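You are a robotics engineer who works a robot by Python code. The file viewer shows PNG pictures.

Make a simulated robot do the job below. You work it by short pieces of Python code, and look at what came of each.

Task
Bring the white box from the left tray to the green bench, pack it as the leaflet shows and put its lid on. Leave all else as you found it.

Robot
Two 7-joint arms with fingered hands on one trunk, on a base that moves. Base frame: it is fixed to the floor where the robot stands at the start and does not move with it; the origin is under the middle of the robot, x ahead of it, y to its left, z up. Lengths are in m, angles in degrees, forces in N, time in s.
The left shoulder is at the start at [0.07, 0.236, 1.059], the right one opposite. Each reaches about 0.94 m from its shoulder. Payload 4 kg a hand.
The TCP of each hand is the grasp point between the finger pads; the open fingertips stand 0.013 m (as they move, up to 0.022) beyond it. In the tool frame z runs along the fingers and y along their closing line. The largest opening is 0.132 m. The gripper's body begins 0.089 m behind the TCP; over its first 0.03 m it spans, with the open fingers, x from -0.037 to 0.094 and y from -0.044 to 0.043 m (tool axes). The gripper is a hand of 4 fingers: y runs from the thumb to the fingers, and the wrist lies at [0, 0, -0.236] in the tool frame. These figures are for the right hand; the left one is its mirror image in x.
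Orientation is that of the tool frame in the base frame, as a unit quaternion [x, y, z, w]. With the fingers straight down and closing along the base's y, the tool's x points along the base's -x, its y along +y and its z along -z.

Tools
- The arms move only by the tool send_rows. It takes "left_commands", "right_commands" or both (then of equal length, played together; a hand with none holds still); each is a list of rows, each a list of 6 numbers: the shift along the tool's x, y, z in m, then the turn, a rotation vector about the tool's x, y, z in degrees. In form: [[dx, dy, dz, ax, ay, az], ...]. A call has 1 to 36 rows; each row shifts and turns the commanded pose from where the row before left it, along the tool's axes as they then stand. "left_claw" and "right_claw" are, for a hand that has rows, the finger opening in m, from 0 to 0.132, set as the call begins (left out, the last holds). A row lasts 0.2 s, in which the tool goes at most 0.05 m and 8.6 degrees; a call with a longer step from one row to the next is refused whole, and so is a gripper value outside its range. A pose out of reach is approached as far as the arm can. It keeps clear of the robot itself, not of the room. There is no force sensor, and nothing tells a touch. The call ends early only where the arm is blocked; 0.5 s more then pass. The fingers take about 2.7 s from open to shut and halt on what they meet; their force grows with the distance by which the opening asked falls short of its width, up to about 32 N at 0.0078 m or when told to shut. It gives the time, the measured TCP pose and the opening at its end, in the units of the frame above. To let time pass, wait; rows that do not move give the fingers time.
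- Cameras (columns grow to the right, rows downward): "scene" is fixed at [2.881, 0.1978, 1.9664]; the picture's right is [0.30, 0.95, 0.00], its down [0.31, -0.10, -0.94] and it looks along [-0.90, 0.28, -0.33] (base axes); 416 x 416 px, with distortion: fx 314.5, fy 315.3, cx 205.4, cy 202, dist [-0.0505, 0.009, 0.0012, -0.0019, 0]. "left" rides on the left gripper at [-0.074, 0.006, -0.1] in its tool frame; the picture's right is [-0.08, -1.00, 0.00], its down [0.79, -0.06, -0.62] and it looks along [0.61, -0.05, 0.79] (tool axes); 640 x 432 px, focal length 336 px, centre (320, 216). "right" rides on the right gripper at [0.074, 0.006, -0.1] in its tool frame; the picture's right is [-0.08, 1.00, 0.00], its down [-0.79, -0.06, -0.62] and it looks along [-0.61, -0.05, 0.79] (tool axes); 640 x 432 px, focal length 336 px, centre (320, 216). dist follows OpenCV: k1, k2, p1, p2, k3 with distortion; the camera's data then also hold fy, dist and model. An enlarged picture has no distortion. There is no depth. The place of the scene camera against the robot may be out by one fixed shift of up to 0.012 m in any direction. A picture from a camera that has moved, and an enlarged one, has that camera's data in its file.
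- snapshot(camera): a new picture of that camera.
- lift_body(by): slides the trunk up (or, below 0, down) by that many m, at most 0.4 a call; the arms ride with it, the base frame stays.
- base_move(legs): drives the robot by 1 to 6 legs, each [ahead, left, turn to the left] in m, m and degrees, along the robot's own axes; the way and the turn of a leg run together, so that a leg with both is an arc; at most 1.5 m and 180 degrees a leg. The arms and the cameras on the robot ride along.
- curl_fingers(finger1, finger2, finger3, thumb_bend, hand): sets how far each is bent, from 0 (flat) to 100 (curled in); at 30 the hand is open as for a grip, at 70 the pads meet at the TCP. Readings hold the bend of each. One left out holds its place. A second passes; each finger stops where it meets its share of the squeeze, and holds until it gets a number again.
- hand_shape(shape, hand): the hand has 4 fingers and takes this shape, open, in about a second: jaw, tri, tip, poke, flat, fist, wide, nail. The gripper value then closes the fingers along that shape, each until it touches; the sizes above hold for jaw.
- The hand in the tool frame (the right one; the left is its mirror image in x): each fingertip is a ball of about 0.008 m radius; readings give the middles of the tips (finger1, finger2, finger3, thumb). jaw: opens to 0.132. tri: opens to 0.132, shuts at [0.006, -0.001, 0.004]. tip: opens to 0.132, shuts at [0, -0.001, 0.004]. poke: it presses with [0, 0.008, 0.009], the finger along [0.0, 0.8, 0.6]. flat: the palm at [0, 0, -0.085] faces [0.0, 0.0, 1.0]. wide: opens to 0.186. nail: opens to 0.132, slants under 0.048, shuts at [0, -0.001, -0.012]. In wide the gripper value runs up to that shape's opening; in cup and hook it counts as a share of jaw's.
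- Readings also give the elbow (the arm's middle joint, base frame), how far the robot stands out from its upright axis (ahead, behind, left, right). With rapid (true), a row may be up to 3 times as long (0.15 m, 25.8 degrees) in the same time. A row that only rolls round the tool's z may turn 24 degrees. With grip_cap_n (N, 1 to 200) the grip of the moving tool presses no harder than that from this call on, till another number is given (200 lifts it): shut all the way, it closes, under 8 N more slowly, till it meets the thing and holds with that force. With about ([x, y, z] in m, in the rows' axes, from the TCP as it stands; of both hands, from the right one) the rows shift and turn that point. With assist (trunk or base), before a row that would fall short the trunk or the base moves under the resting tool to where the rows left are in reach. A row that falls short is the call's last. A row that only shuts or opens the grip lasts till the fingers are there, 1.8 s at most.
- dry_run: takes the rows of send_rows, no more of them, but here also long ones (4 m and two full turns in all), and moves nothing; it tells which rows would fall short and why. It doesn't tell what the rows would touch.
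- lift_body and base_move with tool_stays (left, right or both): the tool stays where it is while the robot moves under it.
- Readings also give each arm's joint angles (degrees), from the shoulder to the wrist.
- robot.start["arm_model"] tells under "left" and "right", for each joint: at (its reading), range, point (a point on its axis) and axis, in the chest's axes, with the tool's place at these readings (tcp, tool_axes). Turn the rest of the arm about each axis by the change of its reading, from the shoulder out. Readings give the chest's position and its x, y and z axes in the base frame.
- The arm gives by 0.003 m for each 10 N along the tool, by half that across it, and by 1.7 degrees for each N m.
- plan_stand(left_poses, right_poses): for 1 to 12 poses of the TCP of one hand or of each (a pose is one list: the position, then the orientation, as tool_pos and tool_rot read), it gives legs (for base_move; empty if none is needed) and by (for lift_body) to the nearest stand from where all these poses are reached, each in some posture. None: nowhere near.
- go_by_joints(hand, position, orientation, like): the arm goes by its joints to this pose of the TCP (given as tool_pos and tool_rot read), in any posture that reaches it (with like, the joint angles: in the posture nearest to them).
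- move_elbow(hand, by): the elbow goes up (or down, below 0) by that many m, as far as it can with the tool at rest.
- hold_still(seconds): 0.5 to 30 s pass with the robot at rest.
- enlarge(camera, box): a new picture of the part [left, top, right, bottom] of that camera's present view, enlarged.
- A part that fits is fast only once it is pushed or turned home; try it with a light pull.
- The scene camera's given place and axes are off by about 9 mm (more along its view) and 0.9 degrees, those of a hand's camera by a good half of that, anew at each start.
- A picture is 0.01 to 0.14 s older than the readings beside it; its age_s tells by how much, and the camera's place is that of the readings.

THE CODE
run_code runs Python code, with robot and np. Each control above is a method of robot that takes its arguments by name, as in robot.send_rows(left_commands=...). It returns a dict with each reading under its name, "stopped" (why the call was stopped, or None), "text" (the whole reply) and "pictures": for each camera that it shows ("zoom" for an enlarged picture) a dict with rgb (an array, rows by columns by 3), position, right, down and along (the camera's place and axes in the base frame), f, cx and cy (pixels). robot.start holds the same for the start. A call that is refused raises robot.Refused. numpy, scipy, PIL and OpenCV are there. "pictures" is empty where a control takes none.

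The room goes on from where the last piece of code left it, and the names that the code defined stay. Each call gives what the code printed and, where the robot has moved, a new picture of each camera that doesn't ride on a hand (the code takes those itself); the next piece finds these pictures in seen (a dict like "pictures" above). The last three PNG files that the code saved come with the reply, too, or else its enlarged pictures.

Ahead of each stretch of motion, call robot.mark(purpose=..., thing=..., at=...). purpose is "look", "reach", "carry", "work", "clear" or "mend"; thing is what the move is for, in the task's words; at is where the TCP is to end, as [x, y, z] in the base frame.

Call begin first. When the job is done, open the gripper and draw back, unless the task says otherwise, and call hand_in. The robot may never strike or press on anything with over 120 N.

Request:
begin()

```text
The code runs in /workdir/runs/start0.
clock: 0.0
left_tool_pos: [0.5056, 0.1979, 1.1286]
left_tool_rot: [0.0, 1.0, 0.0, -0.001]
left_grip_width: 0.1317
left_shape: jaw
left_bend: [30.0, 30.0, 30.0, 30.0]
left_fingertips: [[-0.0224, 0.0746, 0.005], [-0.0002, 0.0736, 0.005], [0.0228, 0.0738, 0.005], [-0.0001, -0.0756, 0.0039]]
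left_joint angles: [160.0, 10.3, -145.1, 81.0, -83.5, 70.4, -141.9]
left_elbow: [0.2149, 0.2813, 1.3735]
right_tool_pos: [0.45, -0.1807, 1.1455]
right_tool_rot: [0.0, 1.0, 0.0, -0.001]
right_grip_width: 0.132
right_shape: jaw
right_bend: [30.0, 30.0, 30.0, 30.0]
right_fingertips: [[0.0231, 0.074, 0.0055], [0.0, 0.0734, 0.0037], [-0.0232, 0.0743, 0.0056], [0.0007, -0.0748, 0.004]]
right_joint angles: [167.4, 13.2, -140.3, 90.4, -83.7, 71.7, 44.6]
right_elbow: [0.1682, -0.293, 1.39]
trunk travel left (down, up): [-0.538, 0.402]
robot x, y, heading: [-0.0016, 0.0036, -0.3]
stands out: [0.606, 0.288, 0.358, 0.373]
chest position: [0.0032, -0.0004, 1.0586]
chest axes: [[1.0, 0.0, -0.0028], [0.0, 1.0, 0.0], [0.0028, 0.0, 1.0]]
at 0 s; pictures: scene
```

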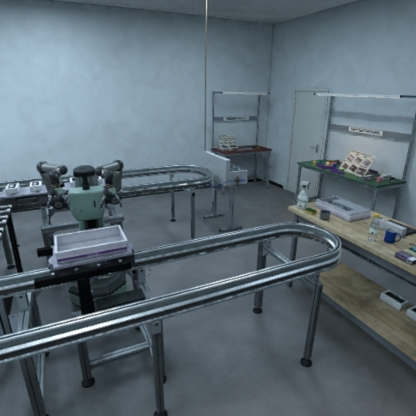

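```python
from PIL import Image
import json
print({k:(v if k not in('pictures',) else '...') for k,v in robot.start.items()})
def save(p,name):
    Image.fromarray(np.asarray(p['rgb']).astype(np.uint8)).save(name)
z=robot.enlarge(camera='scene',box=[0,140,160,300]); save(z['pictures']['zoom'],'z1.png')
l=robot.snapshot(camera='left'); print(l['text']); save(l['pictures']['left'],'l.png')
r=robot.snapshot(camera='right'); save(r['pictures']['right'],'r.png')
```

```text
{'stopped': None, 'text': 'clock: 0.0\nleft_tool_pos: [0.5056, 0.1979, 1.1286]\nleft_tool_rot: [0.0, 1.0, 0.0, -0.001]\nleft_grip_width: 0.1317\nleft_shape: jaw\nleft_bend: [30.0, 30.0, 30.0, 30.0]\nleft_fingertips: [[-0.0224, 0.0746, 0.005], [-0.0002, 0.0736, 0.005], [0.0228, 0.0738, 0.005], [-0.0001, -0.0756, 0.0039]]\nleft_joint angles: [160.0, 10.3, -145.1, 81.0, -83.5, 70.4, -141.9]\nleft_elbow: [0.2149, 0.2813, 1.3735]\nright_tool_pos: [0.45, -0.1807, 1.1455]\nright_tool_rot: [0.0, 1.0, 0.0, -0.001]\nright_grip_width: 0.132\nright_shape: jaw\nright_bend: [30.0, 30.0, 30.0, 30.0]\nright_fingertips: [[0.0231, 0.074, 0.0055], [0.0, 0.0734, 0.0037], [-0.0232, 0.0743, 0.0056], [0.0007, -0.0748, 0.004]]\nright_joint angles: [167.4, 13.2, -140.3, 90.4, -83.7, 71.7, 44.6]\nright_elbow: [0.1682, -0.293, 1.39]\ntrunk travel left (down, up): [-0.538, 0.402]\nrobot x, y, heading: [-0.0016, 0.0036, -0.3]\nstands out: [0.606, 0.288, 0.358, 0.373]\nchest position: [0.0032, -0.0004, 1.0586]\nchest axes: [[1.0, 0.0, -0.0028], [0.0, 1.0, 0.0], [0.0028, 0.0, 1.0]]', 'clock': 0.0, 'left_tool_pos': [0.5056, 0.1979, 1.1286], 'left_tool_rot': [0.0, 1.0, 0.0, -0.001], 'left_grip_width': 0.1317, 'left_shape': 'jaw', 'left_bend': [30.0, 30.0, 30.0, 30.0], 'left_fingertips': [[-0.0224, 0.0746, 0.005], [-0.0002, 0.0736, 0.005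], [0.0228, 0.0738, 0.005], [-0.0001, -0.0756, 0.0039]], 'left_joint angles': [160.0, 10.3, -145.1, 81.0, -83.5, 70.4, -141.9], 'left_elbow': [0.2149, 0.2813, 1.3735], 'right_tool_pos': [0.45, -0.1807, 1.1455], 'right_tool_rot': [0.0, 1.0, 0.0, -0.001], 'right_grip_width': 0.132, 'right_shape': 'jaw', 'right_bend': [30.0, 30.0, 30.0, 30.0], 'right_fingertips': [[0.0231, 0.074, 0.0055], [0.0, 0.0734, 0.0037], [-0.0232, 0.0743, 0.0056], [0.0007, -0.0748, 0.004]], 'right_joint angles': [167.4, 13.2, -140.3, 90.4, -83.7, 71.7, 44.6], 'right_elbow': [0.1682, -0.293, 1.39], 'trunk travel left (down, up)': [-0.538, 0.402], 'robot x, y, heading': [-0.0016, 0.0036, -0.3], 'stands out': [0.606, 0.288, 0.358, 0.373], 'chest position': [0.0032, -0.0004, 1.0586], 'chest axes': [[1.0, 0.0, -0.0028], [0.0, 1.0, 0.0], [0.0028, 0.0, 1.0]], 'pictures': '...', 'arm_model': {'left': {'at': [160.03, 10.31, -145.05, 80.99, -83.51, 70.36, -141.94], 'range': [[-66.0, 170.0], [-23.0, 147.0], [-147.0, 147.0], [2.0, 144.0], [-84.0, 84.0], [-115.0, 115.0], [-172.0, 172.0]], 'point': [[0.067, 0.1622, 0.0005], [0.067, 0.2355, 0.0005], [0.1017, 0.2541, 0.0969], [0.2081, 0.2799, 0.3163], [0.4521, 0.1401, 0.3364], [0.4978, 0.1983, 0.3102], [0.498, 0.1983, 0.2552]], 'axis': [[0.0, -1.0, 0.0], [-0.9409, 0.0, 0.3388], [-0.3333, -0.1789, -0.9257], [0.4893, 0.8064, -0.332], [-0.203, -0.265, -0.9427], [-0.7875, 0.6163, -0.0037], [-0.0044, 0.0004, 1.0]], 'slides': [False, False, False, False, False, False, False], 'tcp': [0.4988, 0.1983, 0.0738], 'tool_axes': [[-1.0, -0.0002, -0.0044], [-0.0002, 1.0, -0.0004], [0.0044, -0.0004, -1.0]]}, 'right': {'at': [167.39, 13.21, -140.27, 90.44, -83.74, 71.7, 44.59], 'range': [[-66.0, 170.0], [-23.0, 147.0], [-147.0, 147.0], [2.0, 144.0], [-84.0, 84.0], [-115.0, 115.0], [-172.0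, 172.0]], 'point': [[0.067, -0.1623, 0.0005], [0.067, -0.2355, 0.0005], [0.0889, -0.2593, 0.0995], [0.1645, -0.2954, 0.33], [0.39, -0.1276, 0.3513], [0.4424, -0.1806, 0.3269], [0.4427, -0.1806, 0.2719]], 'axis': [[0.0, -1.0, 0.0], [0.9765, 0.0, -0.2155], [0.2098, -0.2285, 0.9507], [-0.5863, 0.7487, 0.3093], [0.2158, -0.2237, 0.9505], [0.7123, 0.7019, 0.0034], [0.0048, 0.0, -1.0]], 'slides': [False, False, False, False, False, False, False], 'tcp': [0.4435, -0.1806, 0.0905], 'tool_axes': [[-1.0, 0.0001, -0.0048], [0.0001, 1.0, 0.0], [0.0048, 0.0, -1.0]]}}}
taken
at 0 s; pictures: z1.png, l.png, r.png
```

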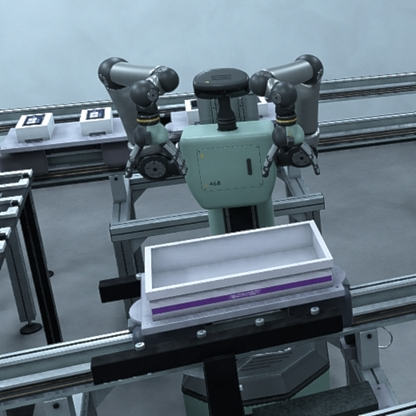

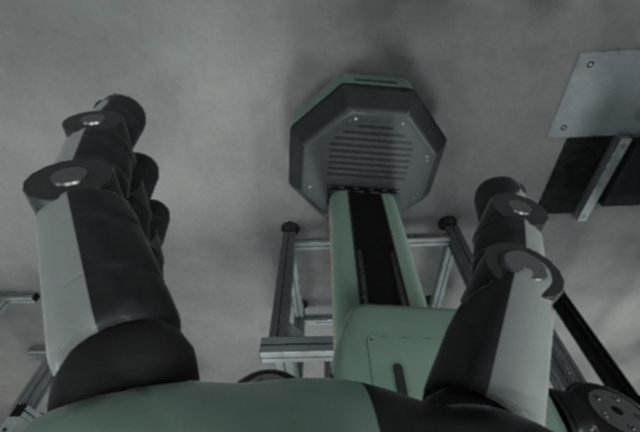

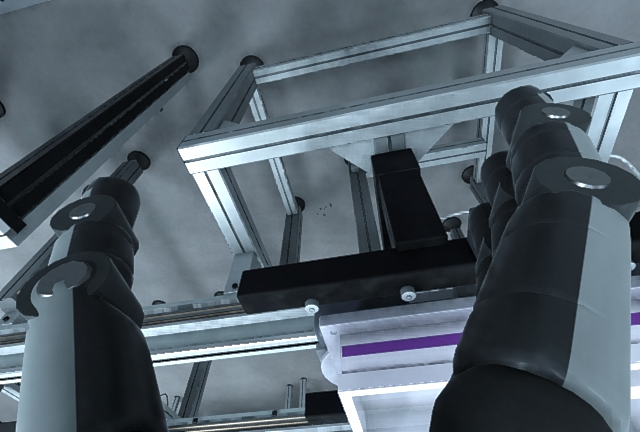

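```python
def zoom(cam,box,name):
    z=robot.enlarge(camera=cam,box=box); p=z['pictures']['zoom']; save(p,name); return p
p=zoom('scene',[290,110,416,236],'z1.png'); print({k:v for k,v in p.items() if k!='rgb'}, p['rgb'].shape)
p=zoom('scene',[0,150,70,220],'z2.png')
p=zoom('scene',[190,90,290,190],'z3.png')
print({k:v for k,v in robot.start['pictures']['scene'].items() if k!='rgb'})
```

```text
{'position': array([2.881 , 0.1978, 1.9664]), 'right': array([0.2988, 0.9543, 0.    ]), 'down': array([ 0.314 , -0.0983, -0.9443]), 'along': array([-0.9012,  0.2822, -0.329 ]), 'f': 989.6, 'cx': -267.7, 'cy': 302.5, 'age_s': 0.046} (416, 416, 3)
{'position': array([2.881 , 0.1978, 1.9664]), 'right': array([0.2988, 0.9543, 0.    ]), 'down': array([ 0.314 , -0.0983, -0.9443]), 'along': array([-0.9012,  0.2822, -0.329 ]), 'f': 314.5, 'cx': 205.4, 'cy': 202.0, 'fy': 315.3, 'dist': array([-0.0505,  0.009 ,  0.0012, -0.0019,  0.    ]), 'model': 'radial', 'age_s': 0.046}
at 0 s; pictures: z1.png, z2.png, z3.png
```

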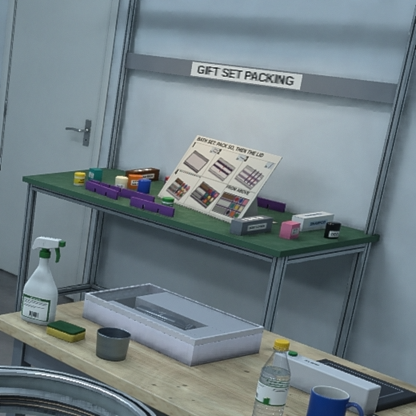

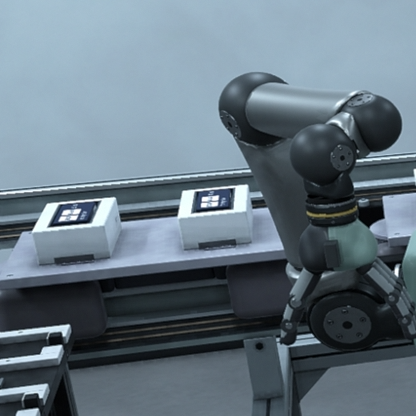

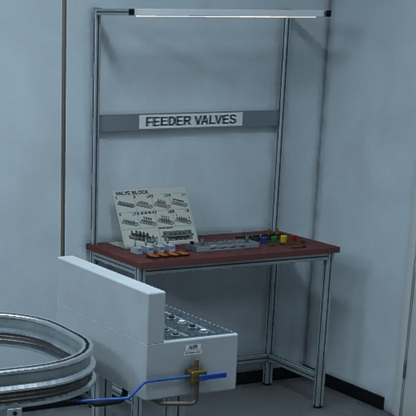

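```python
p=zoom('scene',[335,145,385,185],'z1.png')
p=zoom('scene',[300,145,350,195],'z2.png')
p=zoom('scene',[350,155,410,195],'z3.png')
```

```text
at 0 s; pictures: z1.png, z2.png, z3.png
```

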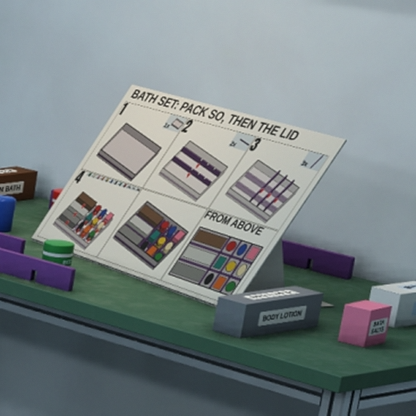

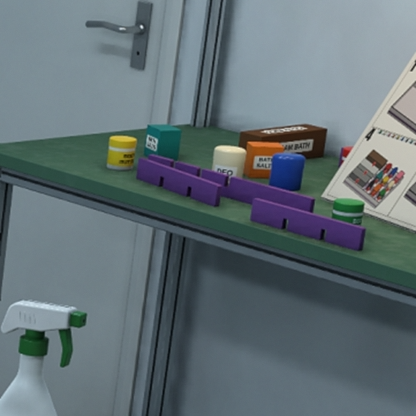

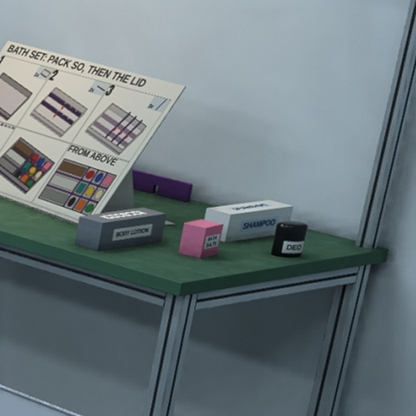

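```python
p=zoom('scene',[30,200,140,310],'z1.png')
p=zoom('scene',[0,190,100,290],'z2.png')
p=zoom('scene',[280,170,416,330],'z3.png')
```

```text
at 0 s; pictures: z1.png, z2.png, z3.png
```

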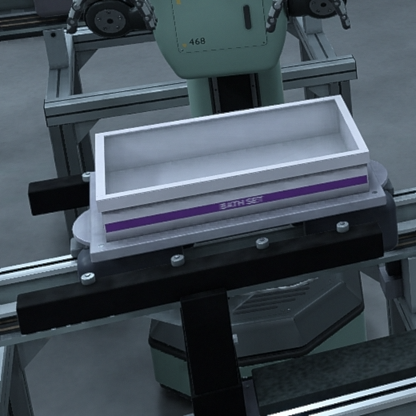

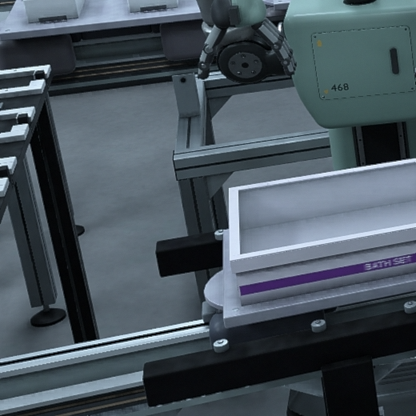

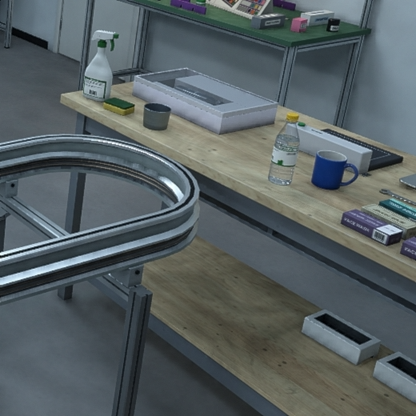

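```python
import cv2
from scipy.spatial.transform import Rotation as Rot
np.set_printoptions(precision=4,suppress=True,linewidth=160)
def ray(p,u,v):
    if 'dist' in p and p.get('dist') is not None:
        K=np.array([[p['f'],0,p['cx']],[0,p.get('fy',p['f']),p['cy']],[0,0,1]])
        x,y=cv2.undistortPoints(np.array([[[u,v]]],float),K,np.array(p['dist']))[0,0]
    else:
        x=(u-p['cx'])/p['f']; y=(v-p['cy'])/p['f']
    d=x*np.array(p['right'])+y*np.array(p['down'])+np.array(p['along'])
    return np.array(p['position'],float),d/np.linalg.norm(d)
def onz(p,u,v,z):
    o,d=ray(p,u,v); return o+d*(z-o[2])/d[2]
def tri(*obs):
    A=np.zeros((3,3));b=np.zeros(3);rs=[]
    for p,u,v in obs:
        o,d=ray(p,u,v);M=np.eye(3)-np.outer(d,d);A+=M;b+=M@o;rs.append((o,M))
    X=np.linalg.solve(A,b)
    return X,[round(float(np.linalg.norm(M@(X-o))),4) for o,M in rs]
def proj(p,X):
    X=np.asarray(X,float)-np.array(p['position'])
    x=X@np.array(p['right']);y=X@np.array(p['down']);z=X@np.array(p['along'])
    x/=z;y/=z
    if 'dist' in p and p.get('dist') is not None:
        k1,k2,p1,p2,k3=p['dist'];r2=x*x+y*y;s=1+k1*r2+k2*r2*r2+k3*r2**3
        x,y=x*s+2*p1*x*y+p2*(r2+2*x*x),y*s+p1*(r2+2*y*y)+2*p2*x*y
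    return np.stack([p['f']*x+p['cx'],p.get('fy',p['f'])*y+p['cy']],-1)
def save(p,name,s=1):
    im=Image.fromarray(np.asarray(p['rgb']).astype(np.uint8))
    if s!=1: im=im.resize((int(im.width*s),int(im.height*s)),Image.BICUBIC)
    im.save(name)
def zoom(cam,box,name=None,s=1):
    z=robot.enlarge(camera=cam,box=box); p=z['pictures']['zoom']
    if name: save(p,name,s)
    return p
zA=zoom('scene',[40,215,100,275],'z1.png',2)
zB=zoom('scene',[85,210,145,270],'z2.png',2)
zC=zoom('right',[290,250,640,432],'z3.png',1.5); print(zC['rgb'].shape)
L0=l['pictures']['left'];R0=r['pictures']['right'];S0=robot.start['pictures']['scene']
print({k:v for k,v in R0.items() if k!='rgb'})
```

```text
(432, 640, 3)
{'position': array([ 0.3776, -0.174 ,  1.2464]), 'right': array([ 0.0769,  0.9971, -0.0002]), 'down': array([ 0.7852, -0.0605,  0.6164]), 'along': array([ 0.6145, -0.0475, -0.7875]), 'f': 336.5, 'cx': 320.0, 'cy': 216.0, 'age_s': 0.019}
at 0 s; pictures: z1.png, z2.png, z3.png
```

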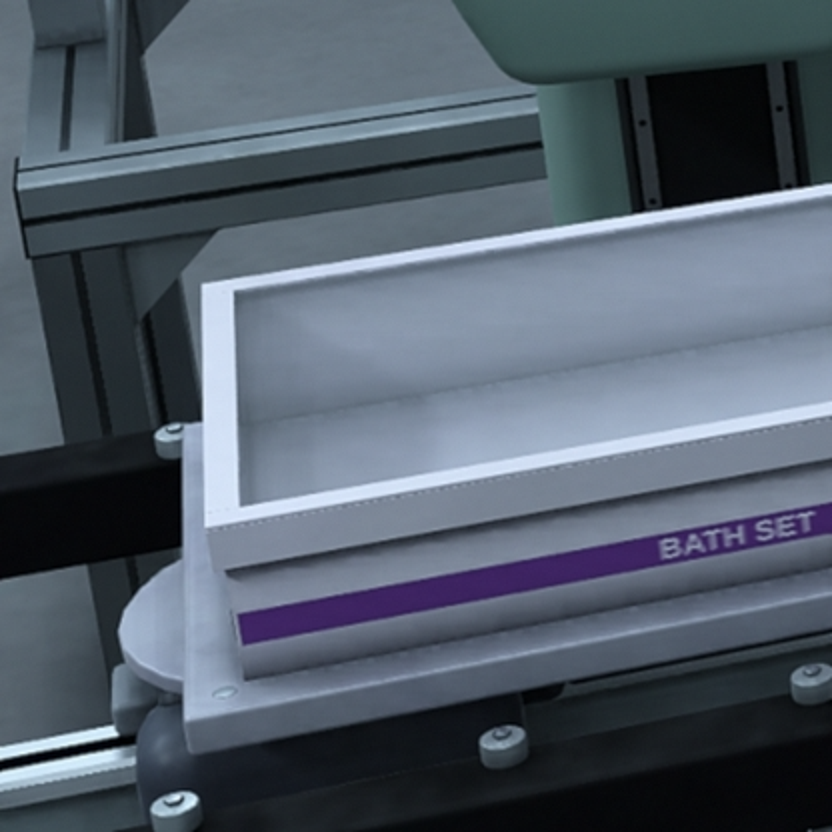

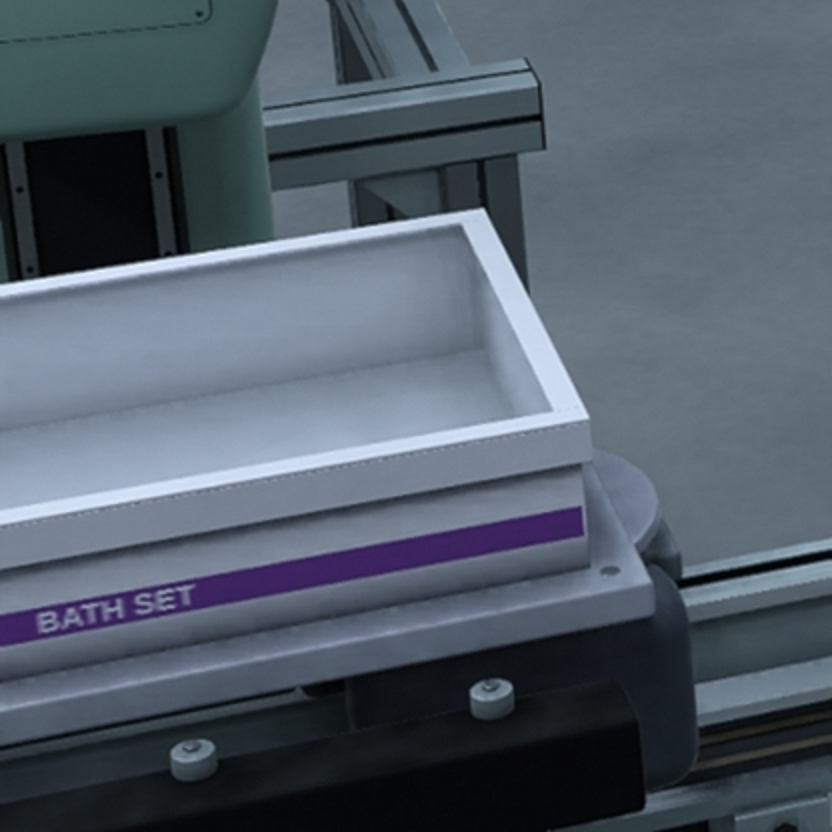

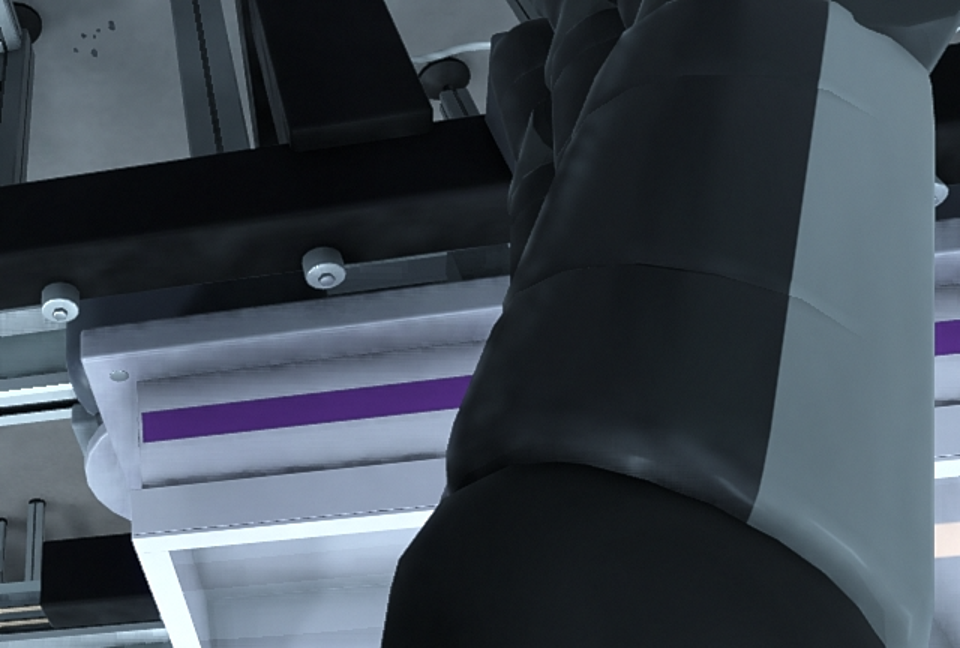

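```python
X,e=tri((zA,202/2,284/2),(zC,133/1.5,541/1.5)); print('lid top near -y',X,e)
X2,e=tri((zA,184/2,424/2),(zC,83/1.5,358/1.5)); print('tray near -y',X2,e)
X3,e=tri((zA,170/2,429/2),(zC,60/1.5,312/1.5)); print('roller',X3,e)
zt=X[2]
for n,p,u,v in [('near -y',zA,202,284),('far -y',zA,206,527),('near +y',zB,484,209),('far +y',zB,591,419),('in near -y',zA,234,292),('in far -y',zA,240,506),('in near +y',zB,462,224),('in far +y',zB,553,411)]:
    print(n,onz(p,u/2,v/2,zt))
zt2=X2[2]
for n,p,u,v in [('tray far -y',zA,187,722),('tray far +y',zB,652,582),('box bot far -y',zA,245,678),('box bot far +y',zB,589,566)]:
    print(n,onz(p,u/2,v/2,zt2))
print(onz(zC,137/1.5,381/1.5,zt2))
```

```text
lid top near -y [ 0.7742 -0.1913  1.0705] [0.0081, 0.0081]
tray near -y [ 0.7617 -0.2119  0.9911] [0.0089, 0.0089]
roller [ 0.7412 -0.2219  0.9797] [0.0096, 0.0096]
near -y [ 0.7704 -0.2     1.0705]
far -y [ 1.0402 -0.1643  1.0705]
near +y [0.7218 0.2304 1.0705]
far +y [0.9913 0.2651 1.0705]
in near -y [ 0.785  -0.1838  1.0705]
in far -y [ 1.0238 -0.1526  1.0705]
in near +y [0.7385 0.2184 1.0705]
in far +y [0.9773 0.2487 1.0705]
tray far -y [ 1.0662 -0.1802  0.9911]
tray far +y [1.0096 0.2855 0.9911]
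box bot far -y [ 1.0334 -0.1608  0.9911]
box bot far +y [0.9845 0.2584 0.9911]
[ 0.7788 -0.1784  0.9911]
at 0 s; pictures: none, as the robot has not moved
```

```python
zD=zoom('scene',[310,180,380,235],'z1.png',2)
zE=zoom('scene',[356,205,416,265],'z2.png',2)
zF=zoom('scene',[120,140,260,240],'z3.png',2)
```

```text
at 0 s; pictures: z1.png, z2.png, z3.png
```

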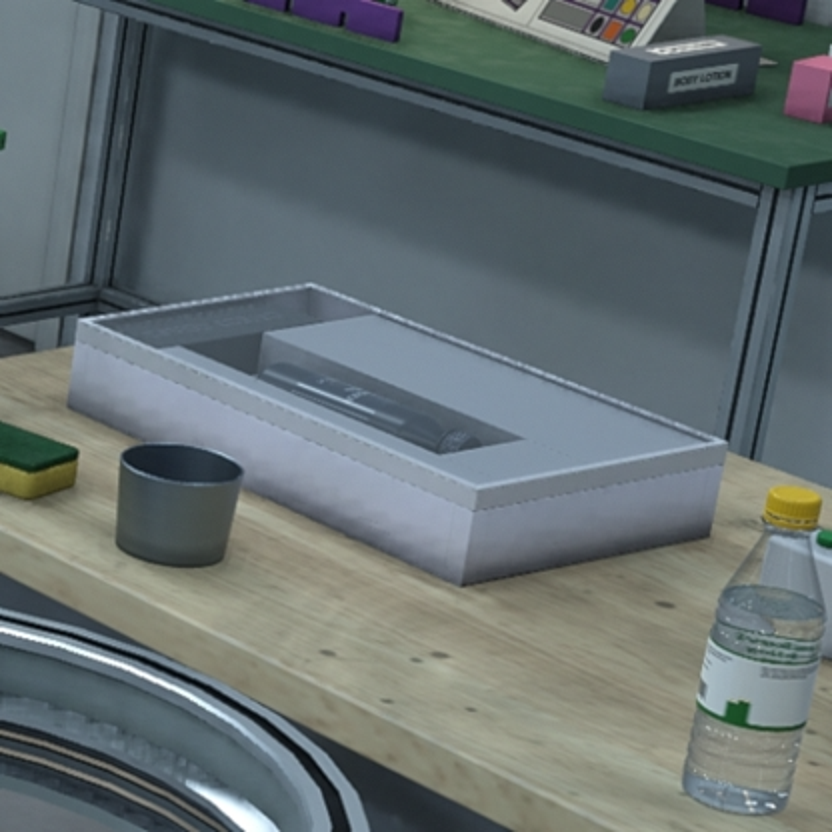

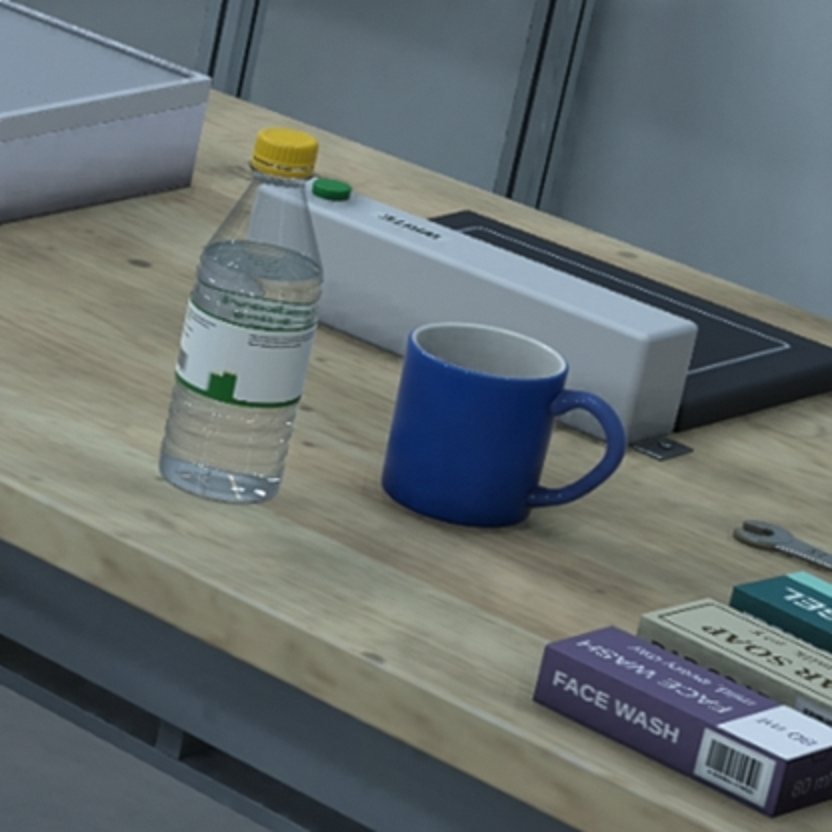

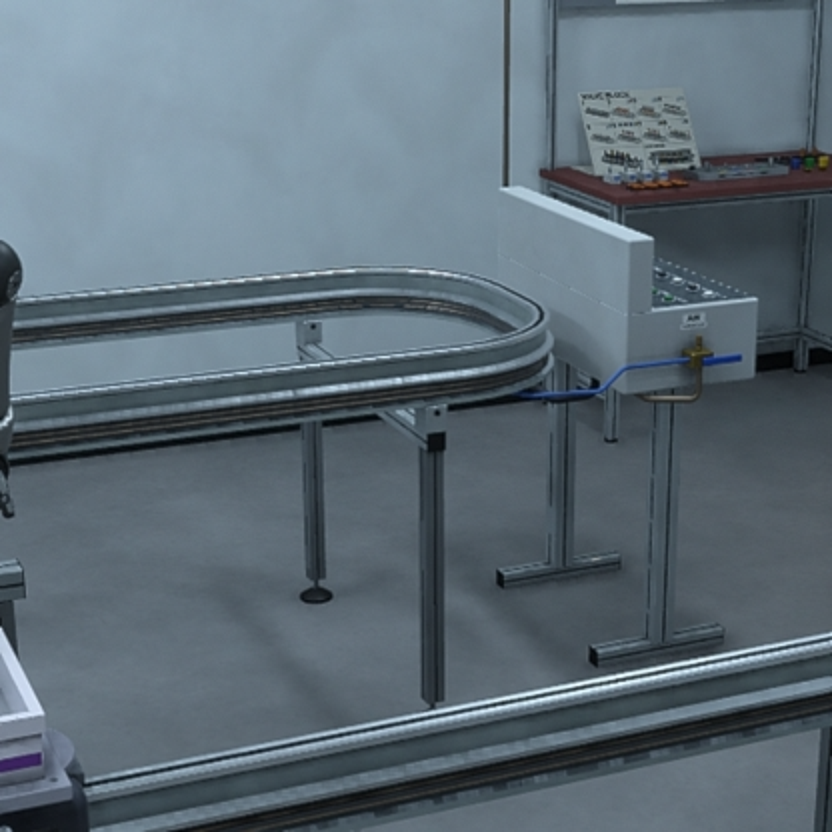

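```python
def mosaic(cam,box,scale,tile):
    # returns pinhole picture covering box at given scale
    x0,y0,x1,y1=box
    base=None; out=None
    xs=np.arange(x0,x1,tile[0]*0.9); ys=np.arange(y0,y1,tile[1]*0.9)
    W,H=(416,416) if cam=='scene' else (640,432)
    f0=314.5 if cam=='scene' else 336.5
    c0=(205.4,202) if cam=='scene' else (320,216)
    f=f0*scale; cx=(c0[0]-x0)*scale; cy=(c0[1]-y0)*scale
    w=int((x1-x0)*scale);h=int((y1-y0)*scale)
    out=np.zeros((h,w,3),np.uint8)
    for y in ys:
        for x in xs:
            xx=min(x,W-tile[0]);yy=min(y,H-tile[1])
            p=zoom(cam,[float(xx),float(yy),float(xx+tile[0]),float(yy+tile[1])])
            s=f/p['f']
            M=np.array([[s,0,cx-s*p['cx']],[0,s,cy-s*p['cy']]])
            im=cv2.warpAffine(np.asarray(p['rgb']).astype(np.uint8),M,(w,h),flags=cv2.INTER_LINEAR,borderMode=cv2.BORDER_REPLICATE)
            m=cv2.warpAffine(np.ones(p['rgb'].shape[:2],np.uint8),M,(w,h),flags=cv2.INTER_NEAREST)
            out[m>0]=im[m>0]
    q={k:p[k] for k in('position','right','down','along')}; q.update(f=f,cx=cx,cy=cy,rgb=out)
    return q
M0=mosaic('scene',[0,70,416,416],3.5,(120,120)); save(M0,'m.png')
```

```text
at 0 s; pictures: m.png
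```

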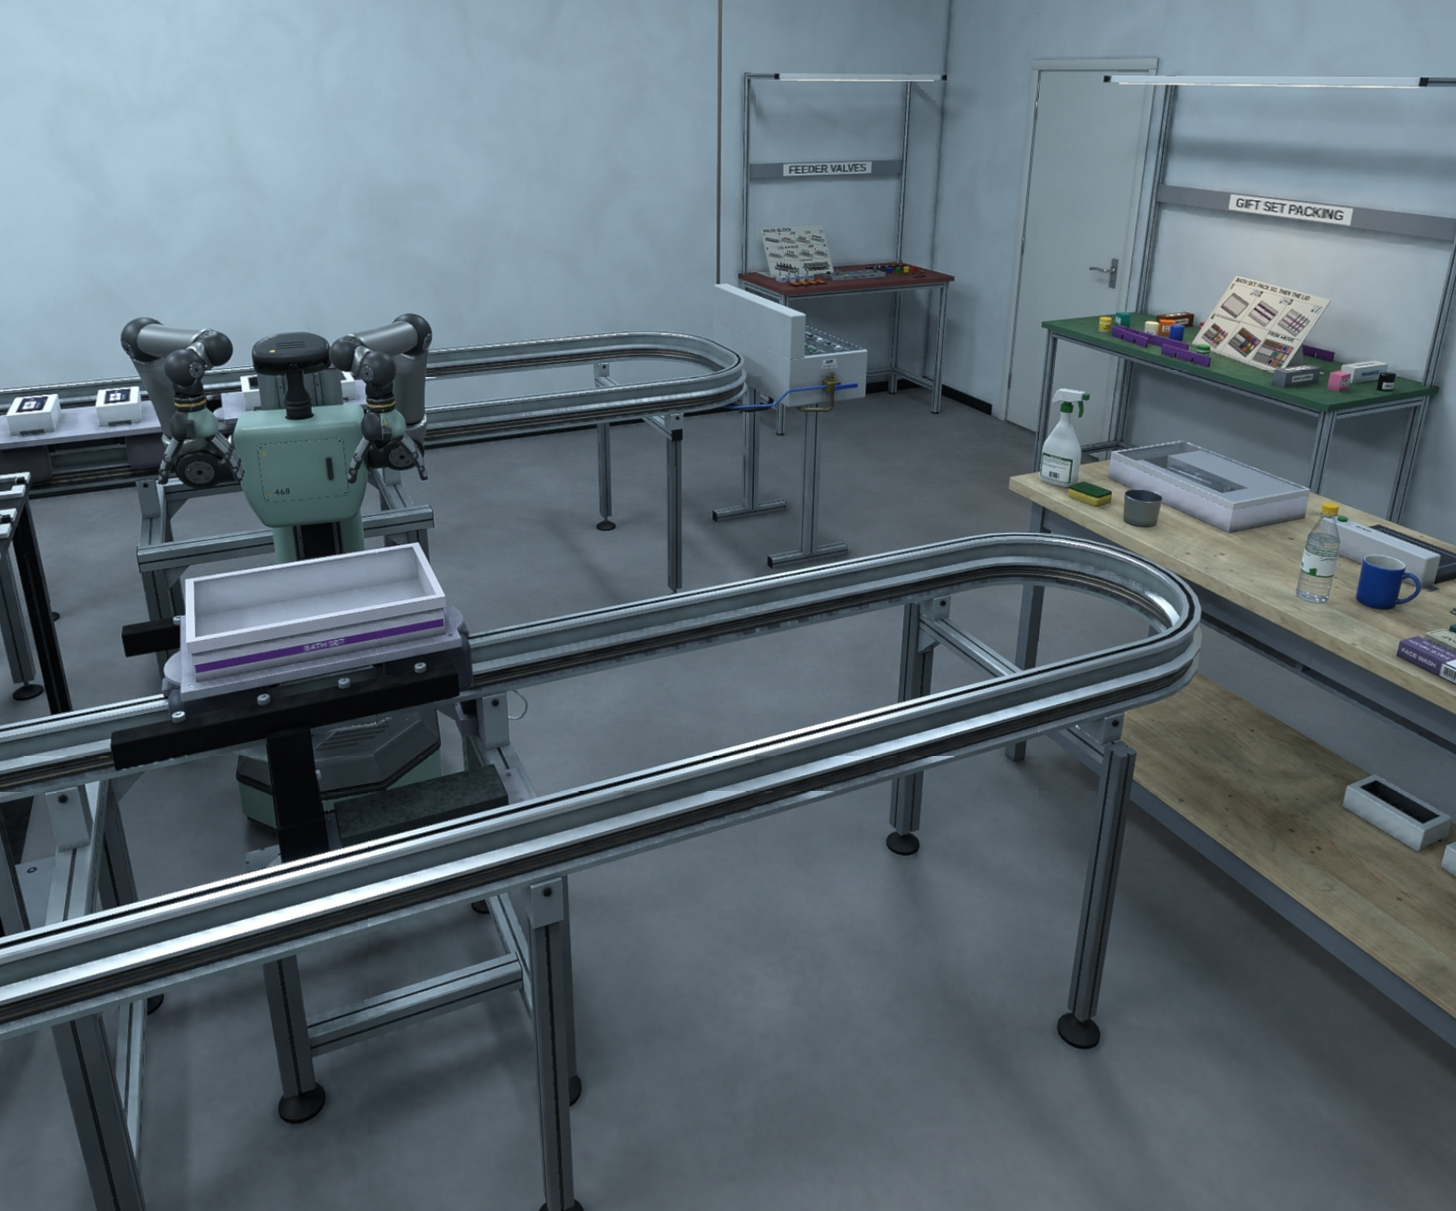

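```python
from PIL import ImageDraw
def Rm(q): return Rot.from_quat(q).as_matrix()
def tips(st,h):
    return np.array(st[h+'_tool_pos'])+np.array(st[h+'_fingertips'])@Rm(st[h+'_tool_rot']).T
def overlay(p,pts,name,s=1,lines=None,r=3,box=None):
    im=Image.fromarray(np.asarray(p['rgb']).astype(np.uint8))
    ox=oy=0
    if box is not None:
        im=im.crop(box); ox,oy=box[:2]
    if s!=1: im=im.resize((int(im.width*s),int(im.height*s)),Image.BICUBIC)
    d=ImageDraw.Draw(im)
    for X in pts:
        u,v=(proj(p,X)+0.5-[ox,oy])*s-0.5; d.ellipse([u-r,v-r,u+r,v+r],outline=(255,0,0))
    for L in (lines or []):
        uv=[tuple((proj(p,X)+0.5-[ox,oy])*s-0.5) for X in L]; d.line(uv,fill=(255,255,0),width=1)
    im.save(name)
st=robot.start
zH=zoom('scene',[35,155,135,225])
overlay(zH,list(tips(st,'left'))+list(tips(st,'right')),'z1.png',3)
print(proj(zH,tips(st,'left'))*3,proj(zH,tips(st,'right'))*3)
```

```text
[[1105.6659  853.0378]
 [1101.8182  841.4941]
 [1099.8851  829.5317]
 [ 855.4134  864.5107]] [[467.7915 837.631 ]
 [463.1307 847.3661]
 [461.8582 862.735 ]
 [200.8455 872.7553]]
at 0 s; pictures: z1.png
```

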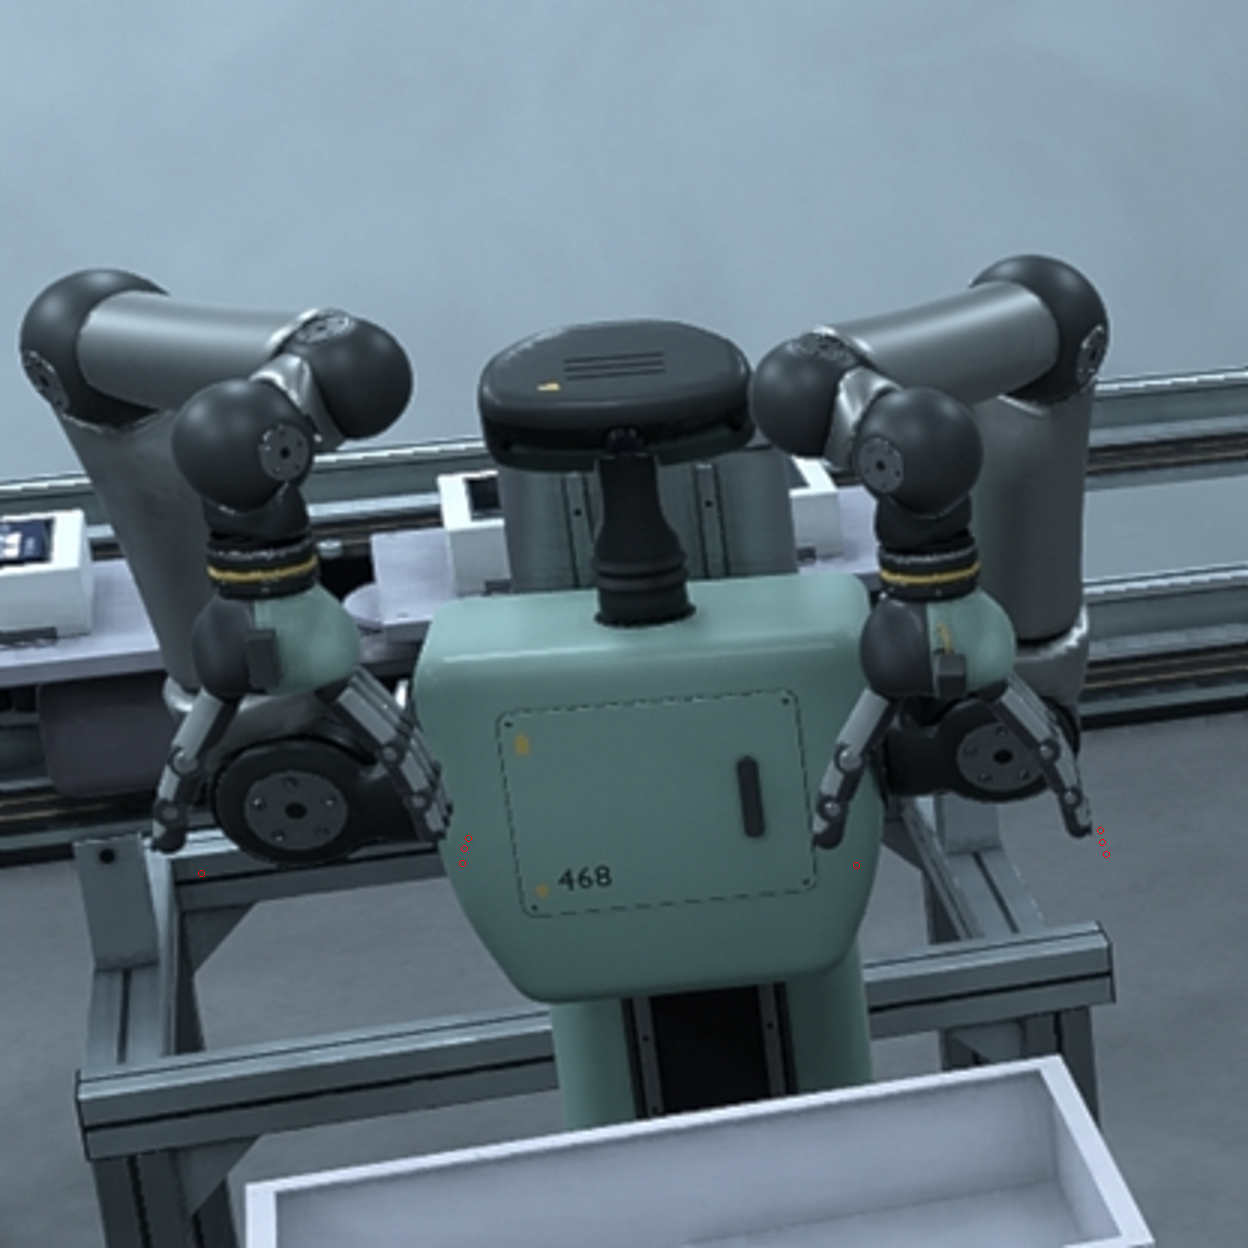

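```python
from scipy.optimize import least_squares
def corr(p,x):
    q=dict(p); Rc=np.array([p['right'],p['down'],p['along']],float).T
    R2=Rc@Rot.from_rotvec(x[:3]).as_matrix()
    q['right'],q['down'],q['along']=R2.T; q['position']=np.array(p['position'])+Rc@x[3:6]; return q
tl=tips(st,'left');tr=tips(st,'right')
obsS=[(tr[3],(169,838)),(tl[3],(827,834)),(tl[0],(1079,823)),(tr[2],(432,830))]
def res(x):
    q=corr(zH,x); r=[]
    for X,uv in obsS: r+=list((proj(q,X)*3+1-uv)/2.5)
    r+=list(x[:3]/np.radians(0.5))+list(x[3:]/0.008)
    return r
s=least_squares(res,np.zeros(6)); xS=s.x; print(np.degrees(xS[:3]),xS[3:],np.array(s.fun))
Mc=corr(M0,xS)
pts={'far conv leg1':(606,526),'console foot a':(715,519),'console foot b':(786,510),'console foot c':(770,567),'console foot d':(847,554),'near conv leg':(902,845),'near conv leg2':(1078,1033),'wood leg':(1016,759),'red leg':(937,413),'door l':(1000,418),'leg':(302,1105),'legs':(28,693),'base':(245,818)}
for k,(u,v) in pts.items(): print(k,onz(Mc,u,v,0))
X,e=tri((corr(zA,xS),202/2,284/2),(zC,133/1.5,541/1.5)); print('lid top near -y',X,e)
X2,e=tri((corr(zA,xS),184/2,424/2),(zC,83/1.5,358/1.5)); print('tray near -y',X2,e)
for z in (0.75,0.8,0.85,0.9,0.95):
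    print(z,[onz(Mc,u,v,z)[:2] for u,v in [(1042,322),(1325,406),(1439,388),(1009,478)]])
```

```text
[-0.3338  0.3442 -0.2792] [0.0016 0.0022 0.0011] [ 0.0802  0.2262  0.1524 -0.1936 -0.1268  0.0999 -0.069  -0.0822 -0.6676  0.6885 -0.5584  0.2033  0.2781  0.1371]
far conv leg1 [-1.7017  1.1265 -0.    ]
console foot a [-1.638   1.6293  0.    ]
console foot b [-1.6475  1.9861  0.    ]
console foot c [-1.0688  1.6931  0.    ]
console foot d [-1.097   2.0579  0.    ]
near conv leg [0.6965 1.4253 0.    ]
near conv leg2 [1.3686 1.5121 0.    ]
wood leg [0.4409 1.9356 0.    ]
red leg [-2.8635  3.4395  0.    ]
door l [-2.6626  3.7567  0.    ]
leg [ 1.0558 -0.0866  0.    ]
legs [-0.8543 -1.0119  0.    ]
base [ 0.0546 -0.2709  0.    ]
lid top near -y [ 0.7948 -0.1831  1.0588] [0.0009, 0.0009]
tray near -y [ 0.7779 -0.2043  0.9775] [0.0003, 0.0003]
0.75 [array([-1.9674,  3.5055]), array([-0.325 ,  3.7051]), array([-0.3997,  4.3727]), array([0.032 , 2.0817])]
0.8 [array([-1.7677,  3.3693]), array([-0.193 ,  3.5607]), array([-0.2645,  4.2008]), array([0.1493, 2.0042])]
0.85 [array([-1.568 ,  3.2332]), array([-0.0609,  3.4163]), array([-0.1294,  4.029 ]), array([0.2667, 1.9266])]
0.9 [array([-1.3683,  3.097 ]), array([0.0711, 3.2719]), array([0.0057, 3.8571]), array([0.384 , 1.8491])]
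0.95 [array([-1.1686,  2.9608]), array([0.2032, 3.1276]), array([0.1409, 3.6852]), array([0.5014, 1.7716])]
at 0 s; pictures: none, as the robot has not moved
```

```python
MB=corr(mosaic('scene',[292,140,416,200],12,(60,60)),xS); save(MB,'m.png')
```

```text
at 0 s; pictures: m.png
```

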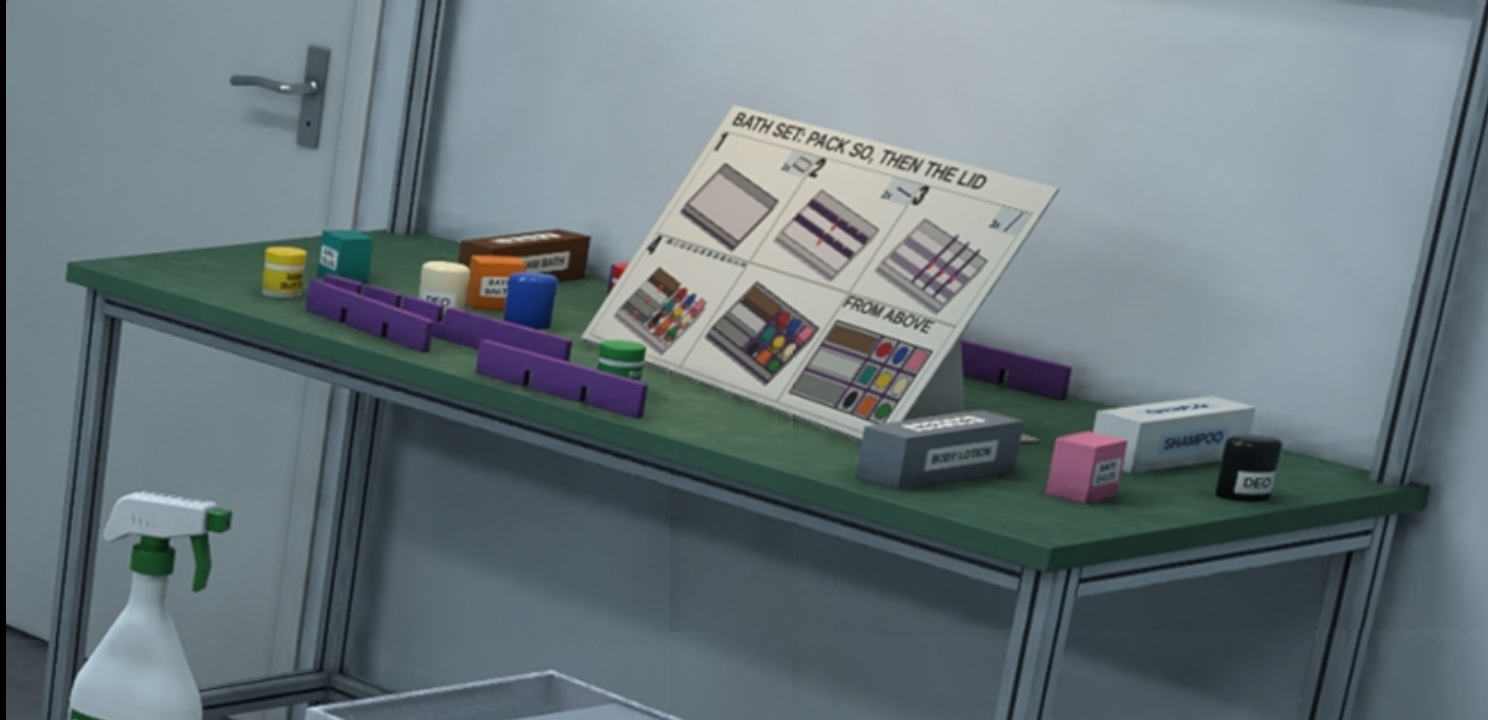

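```python
for zb in (0.86,):
    A=onz(MB,67,264,zb);B=onz(MB,1053,549,zb);C=onz(MB,1429,486,zb);D=onz(MB,400,229,zb)
    ex=(B-A)/np.linalg.norm(B-A);ey=np.cross([0,0,1],ex)
    print(A,B,C,D,np.degrees(np.arctan2(ex[1],ex[0])),np.linalg.norm(B-A),np.linalg.norm(C-B))
    items={'B':(1053,549),'C':(1429,486),'D':(400,229),'yellow':(283,292),'teal':(345,281),'short1 a':(308,310),'short1 b':(428,351),'long1 b':(568,368),'short2 a':(478,371),'short2 b':(641,417),'cream':(443,310),'orange':(495,308),'blue':(530,322),'brown a':(470,287),'brown b':(585,277),'green':(620,380),'leaf a':(583,339),'leaf b':(880,447),'leaf back':(1040,440),'grey a':(858,478),'grey b':(898,489),'grey c':(1016,475),'pink':(1087,495),'white a':(1124,474),'white b':(1245,455),'black':(1246,494),'div back b':(1066,399),'div back slot':(1001,384),'red':(622,300)}
    for k,(u,v) in items.items():
        X=onz(MB,u,v,zb)-A; print(k,round(X@ex,3),round(X@ey,3))
```

```text
[-1.5286  3.2038  0.86  ] [-0.0391  3.4105  0.86  ] [-0.1161  4.0095  0.86  ] [-1.6019  3.8028  0.86  ] 7.898477110428382 1.5038231143409118 0.6039998790708992
B 1.504 0.0
C 1.51 0.604
D 0.01 0.603
yellow 0.255 0.147
teal 0.238 0.274
short1 a 0.35 0.099
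short1 b 0.585 0.069
long1 b 0.722 0.16
short2 a 0.688 0.046
short2 b 0.933 0.048
cream 0.422 0.262
orange 0.441 0.334
blue 0.519 0.313
brown a 0.334 0.401
brown b 0.352 0.594
green 0.793 0.17
leaf a 0.617 0.301
leaf b 1.144 0.189
leaf back 1.198 0.386
grey a 1.226 0.052
grey b 1.276 0.053
grey c 1.29 0.224
pink 1.378 0.222
white a 1.337 0.339
white b 1.339 0.541
black 1.448 0.386
div back b 1.08 0.588
div back slot 0.998 0.582
red 0.475 0.527
at 0 s; pictures: none, as the robot has not moved
```

```python
for k,(u,v) in {'foot -y':(250,62),'foot +y':(485,8),'black foot':(185,58),'foot2':(138,160),'foot3':(295,205),'foot4':(468,175)}.items(): print(k,onz(R0,u,v,0.01))
for z in (0.6,0.65,0.7,0.75): print(z,onz(R0,178,146,z),onz(R0,640,45,z))
for k,(u,v) in {'back foot a':(290,228),'back foot b':(447,222),'base fl':(290,128),'base f':(345,75),'base f2':(410,80),'plate':(580,53),'plate2':(548,137)}.items(): print(k,onz(L0,u,v,0.01))
zAc=corr(zA,xS);zBc=corr(zB,xS)
zt=1.0588
P={}
for n,p,u,v in [('near -y',zAc,202,284),('far -y',zAc,206,527),('near +y',zBc,484,209),('far +y',zBc,591,419),('in near -y',zAc,234,292),('in far -y',zAc,240,506),('in near +y',zBc,462,224),('in far +y',zBc,553,411)]:
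    P[n]=onz(p,u/2,v/2,zt);print(n,P[n])
print(np.linalg.norm(P['near -y']-P['near +y']),np.linalg.norm(P['far -y']-P['far +y']),np.linalg.norm(P['near -y']-P['far -y']),np.linalg.norm(P['near +y']-P['far +y']))
for n,p,u,v in [('box bot far -y',zAc,245,678),('box bot far +y',zBc,589,566)]: print(n,onz(p,u/2,v/2,0.9775))
print(onz(zC,137/1.5,381/1.5,0.9775))
print(tri((zAc,184/2,424/2),(zC,83/1.5,358/1.5)))
def zat(p,u,v,XY):
    o,d=ray(p,u,v); t=((np.array(XY[:2])-o[:2])@d[:2])/(d[:2]@d[:2]); return (o+t*d)
print('skirt bottom',zat(zAc,210/2,572/2,P['far -y']),zat(zBc,591/2,461/2,P['far +y']),zat(zC,131/1.5,491/1.5,P['near -y']))
```

```text
foot -y [ 0.6541 -0.4367  0.01  ]
foot +y [0.5541 0.3326 0.01  ]
black foot [ 0.6244 -0.6552  0.01  ]
foot2 [ 0.992  -0.9752  0.01  ]
foot3 [ 1.2703 -0.3571  0.01  ]
foot4 [1.1697 0.397  0.01  ]
0.6 [ 0.6732 -0.4957  0.6   ] [0.5471 0.3729 0.6   ]
0.65 [ 0.6503 -0.4708  0.65  ] [0.5339 0.3306 0.65  ]
0.7 [ 0.6275 -0.4459  0.7   ] [0.5208 0.2883 0.7   ]
0.75 [ 0.6046 -0.421   0.75  ] [0.5077 0.246  0.75  ]
back foot a [-0.4596  0.266   0.01  ]
back foot b [-0.366  -0.4649  0.01  ]
base fl [0.0412 0.2774 0.01  ]
base f [0.2501 0.0917 0.01  ]
base f2 [ 0.2512 -0.1371  0.01  ]
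plate [ 0.3809 -0.682   0.01  ]
plate2 [ 0.0821 -0.7246  0.01  ]
near -y [ 0.7952 -0.1821  1.0588]
far -y [ 1.0582 -0.1487  1.0588]
near +y [0.745  0.2445 1.0588]
far +y [1.0082 0.2781 1.0588]
in near -y [ 0.8093 -0.1662  1.0588]
in far -y [ 1.0421 -0.137   1.0588]
in near +y [0.7614 0.2327 1.0588]
in far +y [0.9945 0.2619 1.0588]
0.42957561242847286 0.4297045067435601 0.2651490240826138 0.2653130314509186
box bot far -y [ 1.0476 -0.1457  0.9775]
box bot far +y [0.9978 0.2719 0.9775]
[ 0.8002 -0.1786  0.9775]
(array([ 0.7779, -0.2043,  0.9775]), [0.0003, 0.0003])
skirt bottom [ 1.0585 -0.1501  1.0371] [1.0081 0.2765 1.0372] [ 0.7951 -0.1839  1.0367]
at 0 s; pictures: none, as the robot has not moved
```

```python
AM=robot.start['arm_model']
def fk(h,q):
    m=AM[h];R=np.eye(3);t=np.zeros(3);pts=[];axs=[]
    for i in range(7):
        a=np.array(m['axis'][i]);a=a/np.linalg.norm(a);p=np.array(m['point'][i])
        pts.append(R@p+t);axs.append(R@a)
        Ri=Rot.from_rotvec(a*np.radians(q[i]-m['at'][i])).as_matrix()
        t=R@(p-Ri@p)+t;R=R@Ri
    return R@np.array(m['tcp'])+t,R@np.array(m['tool_axes']).T,np.array(pts),np.array(axs)
def ik(h,p,R,q0,w=0.02,margin=1):
    rg=np.array(AM[h]['range']);lo=rg[:,0]+margin;hi=rg[:,1]-margin;q0=np.clip(np.array(q0,float),lo+.01,hi-.01)
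    def f(q):
        pp,RR,_,_=fk(h,q)
        return np.r_[(pp-p)*1000,np.degrees(Rot.from_matrix(R.T@RR).as_rotvec())*3,(q-q0)*w]
    s=least_squares(f,q0,bounds=(lo,hi),max_nfev=60)
    return s.x,np.linalg.norm(s.fun[:6])
def Rz(a): return Rot.from_euler('z',a,degrees=True).as_matrix()
def Ry(a): return Rot.from_euler('y',a,degrees=True).as_matrix()
def Rx(a): return Rot.from_euler('x',a,degrees=True).as_matrix()
RD=np.diag([-1.,1,-1])
def holdR(h,theta,pitch):
    if h=='left': return Ry(-pitch)@Rx(-theta)@RD
    return Ry(-pitch)@Rx(theta)@RD@Rz(180)
print(holdR('left',30,20)); print(holdR('right',30,20))
for h in('left','right'):
    p,R,pts,ax=fk(h,AM[h]['at']);print(np.linalg.norm(np.diff(pts,axis=0),axis=1))
rng=np.random.default_rng(0)
def allik(h,p,R,n=25):
    rg=np.array(AM[h]['range']);out=[]
    for i in range(n):
        q,e=ik(h,p,R,rg[:,0]+rng.random(7)*(rg[:,1]-rg[:,0]),w=0.002)
        if e<1: out.append(q)
    return out
for dz in (-0.1,-0.25,-0.4):
    R=holdR('left',32,15); p=np.array([0.67,0.218,dz])-R@np.array([0,0.074,0.005])
    print(dz)
    for q in allik('left',p,R,12): print(q.round(0),fk('left',q)[2][3].round(2))
```

```text
[[-0.9397  0.171   0.2962]
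 [ 0.      0.866  -0.5   ]
 [-0.342  -0.4698 -0.8138]]
[[ 0.9397  0.171   0.2962]
 [ 0.     -0.866   0.5   ]
 [ 0.342  -0.4698 -0.8138]]
[0.0733 0.1041 0.2452 0.2819 0.0785 0.055 ]
[0.0732 0.1041 0.2453 0.2819 0.0784 0.055 ]
-0.1
[136.  -7. 146.  73.  80.  26. -48.] [0.33 0.21 0.23]
[ 105.   38.  -78.   72.  -83.   23. -142.] [0.35 0.43 0.08]
[ -47.  144.   50.   83.  -39.   45. -118.] [0.29 0.42 0.19]
[ 105.   38.  -78.   72.  -83.   23. -142.] [0.35 0.43 0.08]
[ 109.   39.  -84.   73.  -79.   26. -141.] [0.34 0.43 0.1 ]
[ 105.   38.  -78.   72.  -83.   23. -142.] [0.35 0.43 0.08]
[ 114.   40.  -94.   76.  -72.   31. -137.] [0.33 0.43 0.12]
[ 136.   35. -136.   84.  -32.   47. -114.] [0.29 0.41 0.2 ]
-0.25
[123. -11. 144.  81.  73.  12. -62.] [0.37 0.19 0.17]
[122. -12. 142.  80.  74.  11. -61.] [0.37 0.18 0.16]
[  77.   39.  -56.   78.  -83.    3. -149.] [ 0.35  0.44 -0.05]
[ 126.   34. -146.   90.  -15.   34. -112.] [0.32 0.42 0.16]
-0.4
[106.  -9. 146.  75.  66.   2. -68.] [0.41 0.2  0.07]
[ 102.   38. -132.   83.  -21.   23. -127.] [0.35 0.43 0.04]
at 0 s; pictures: none, as the robot has not moved
```

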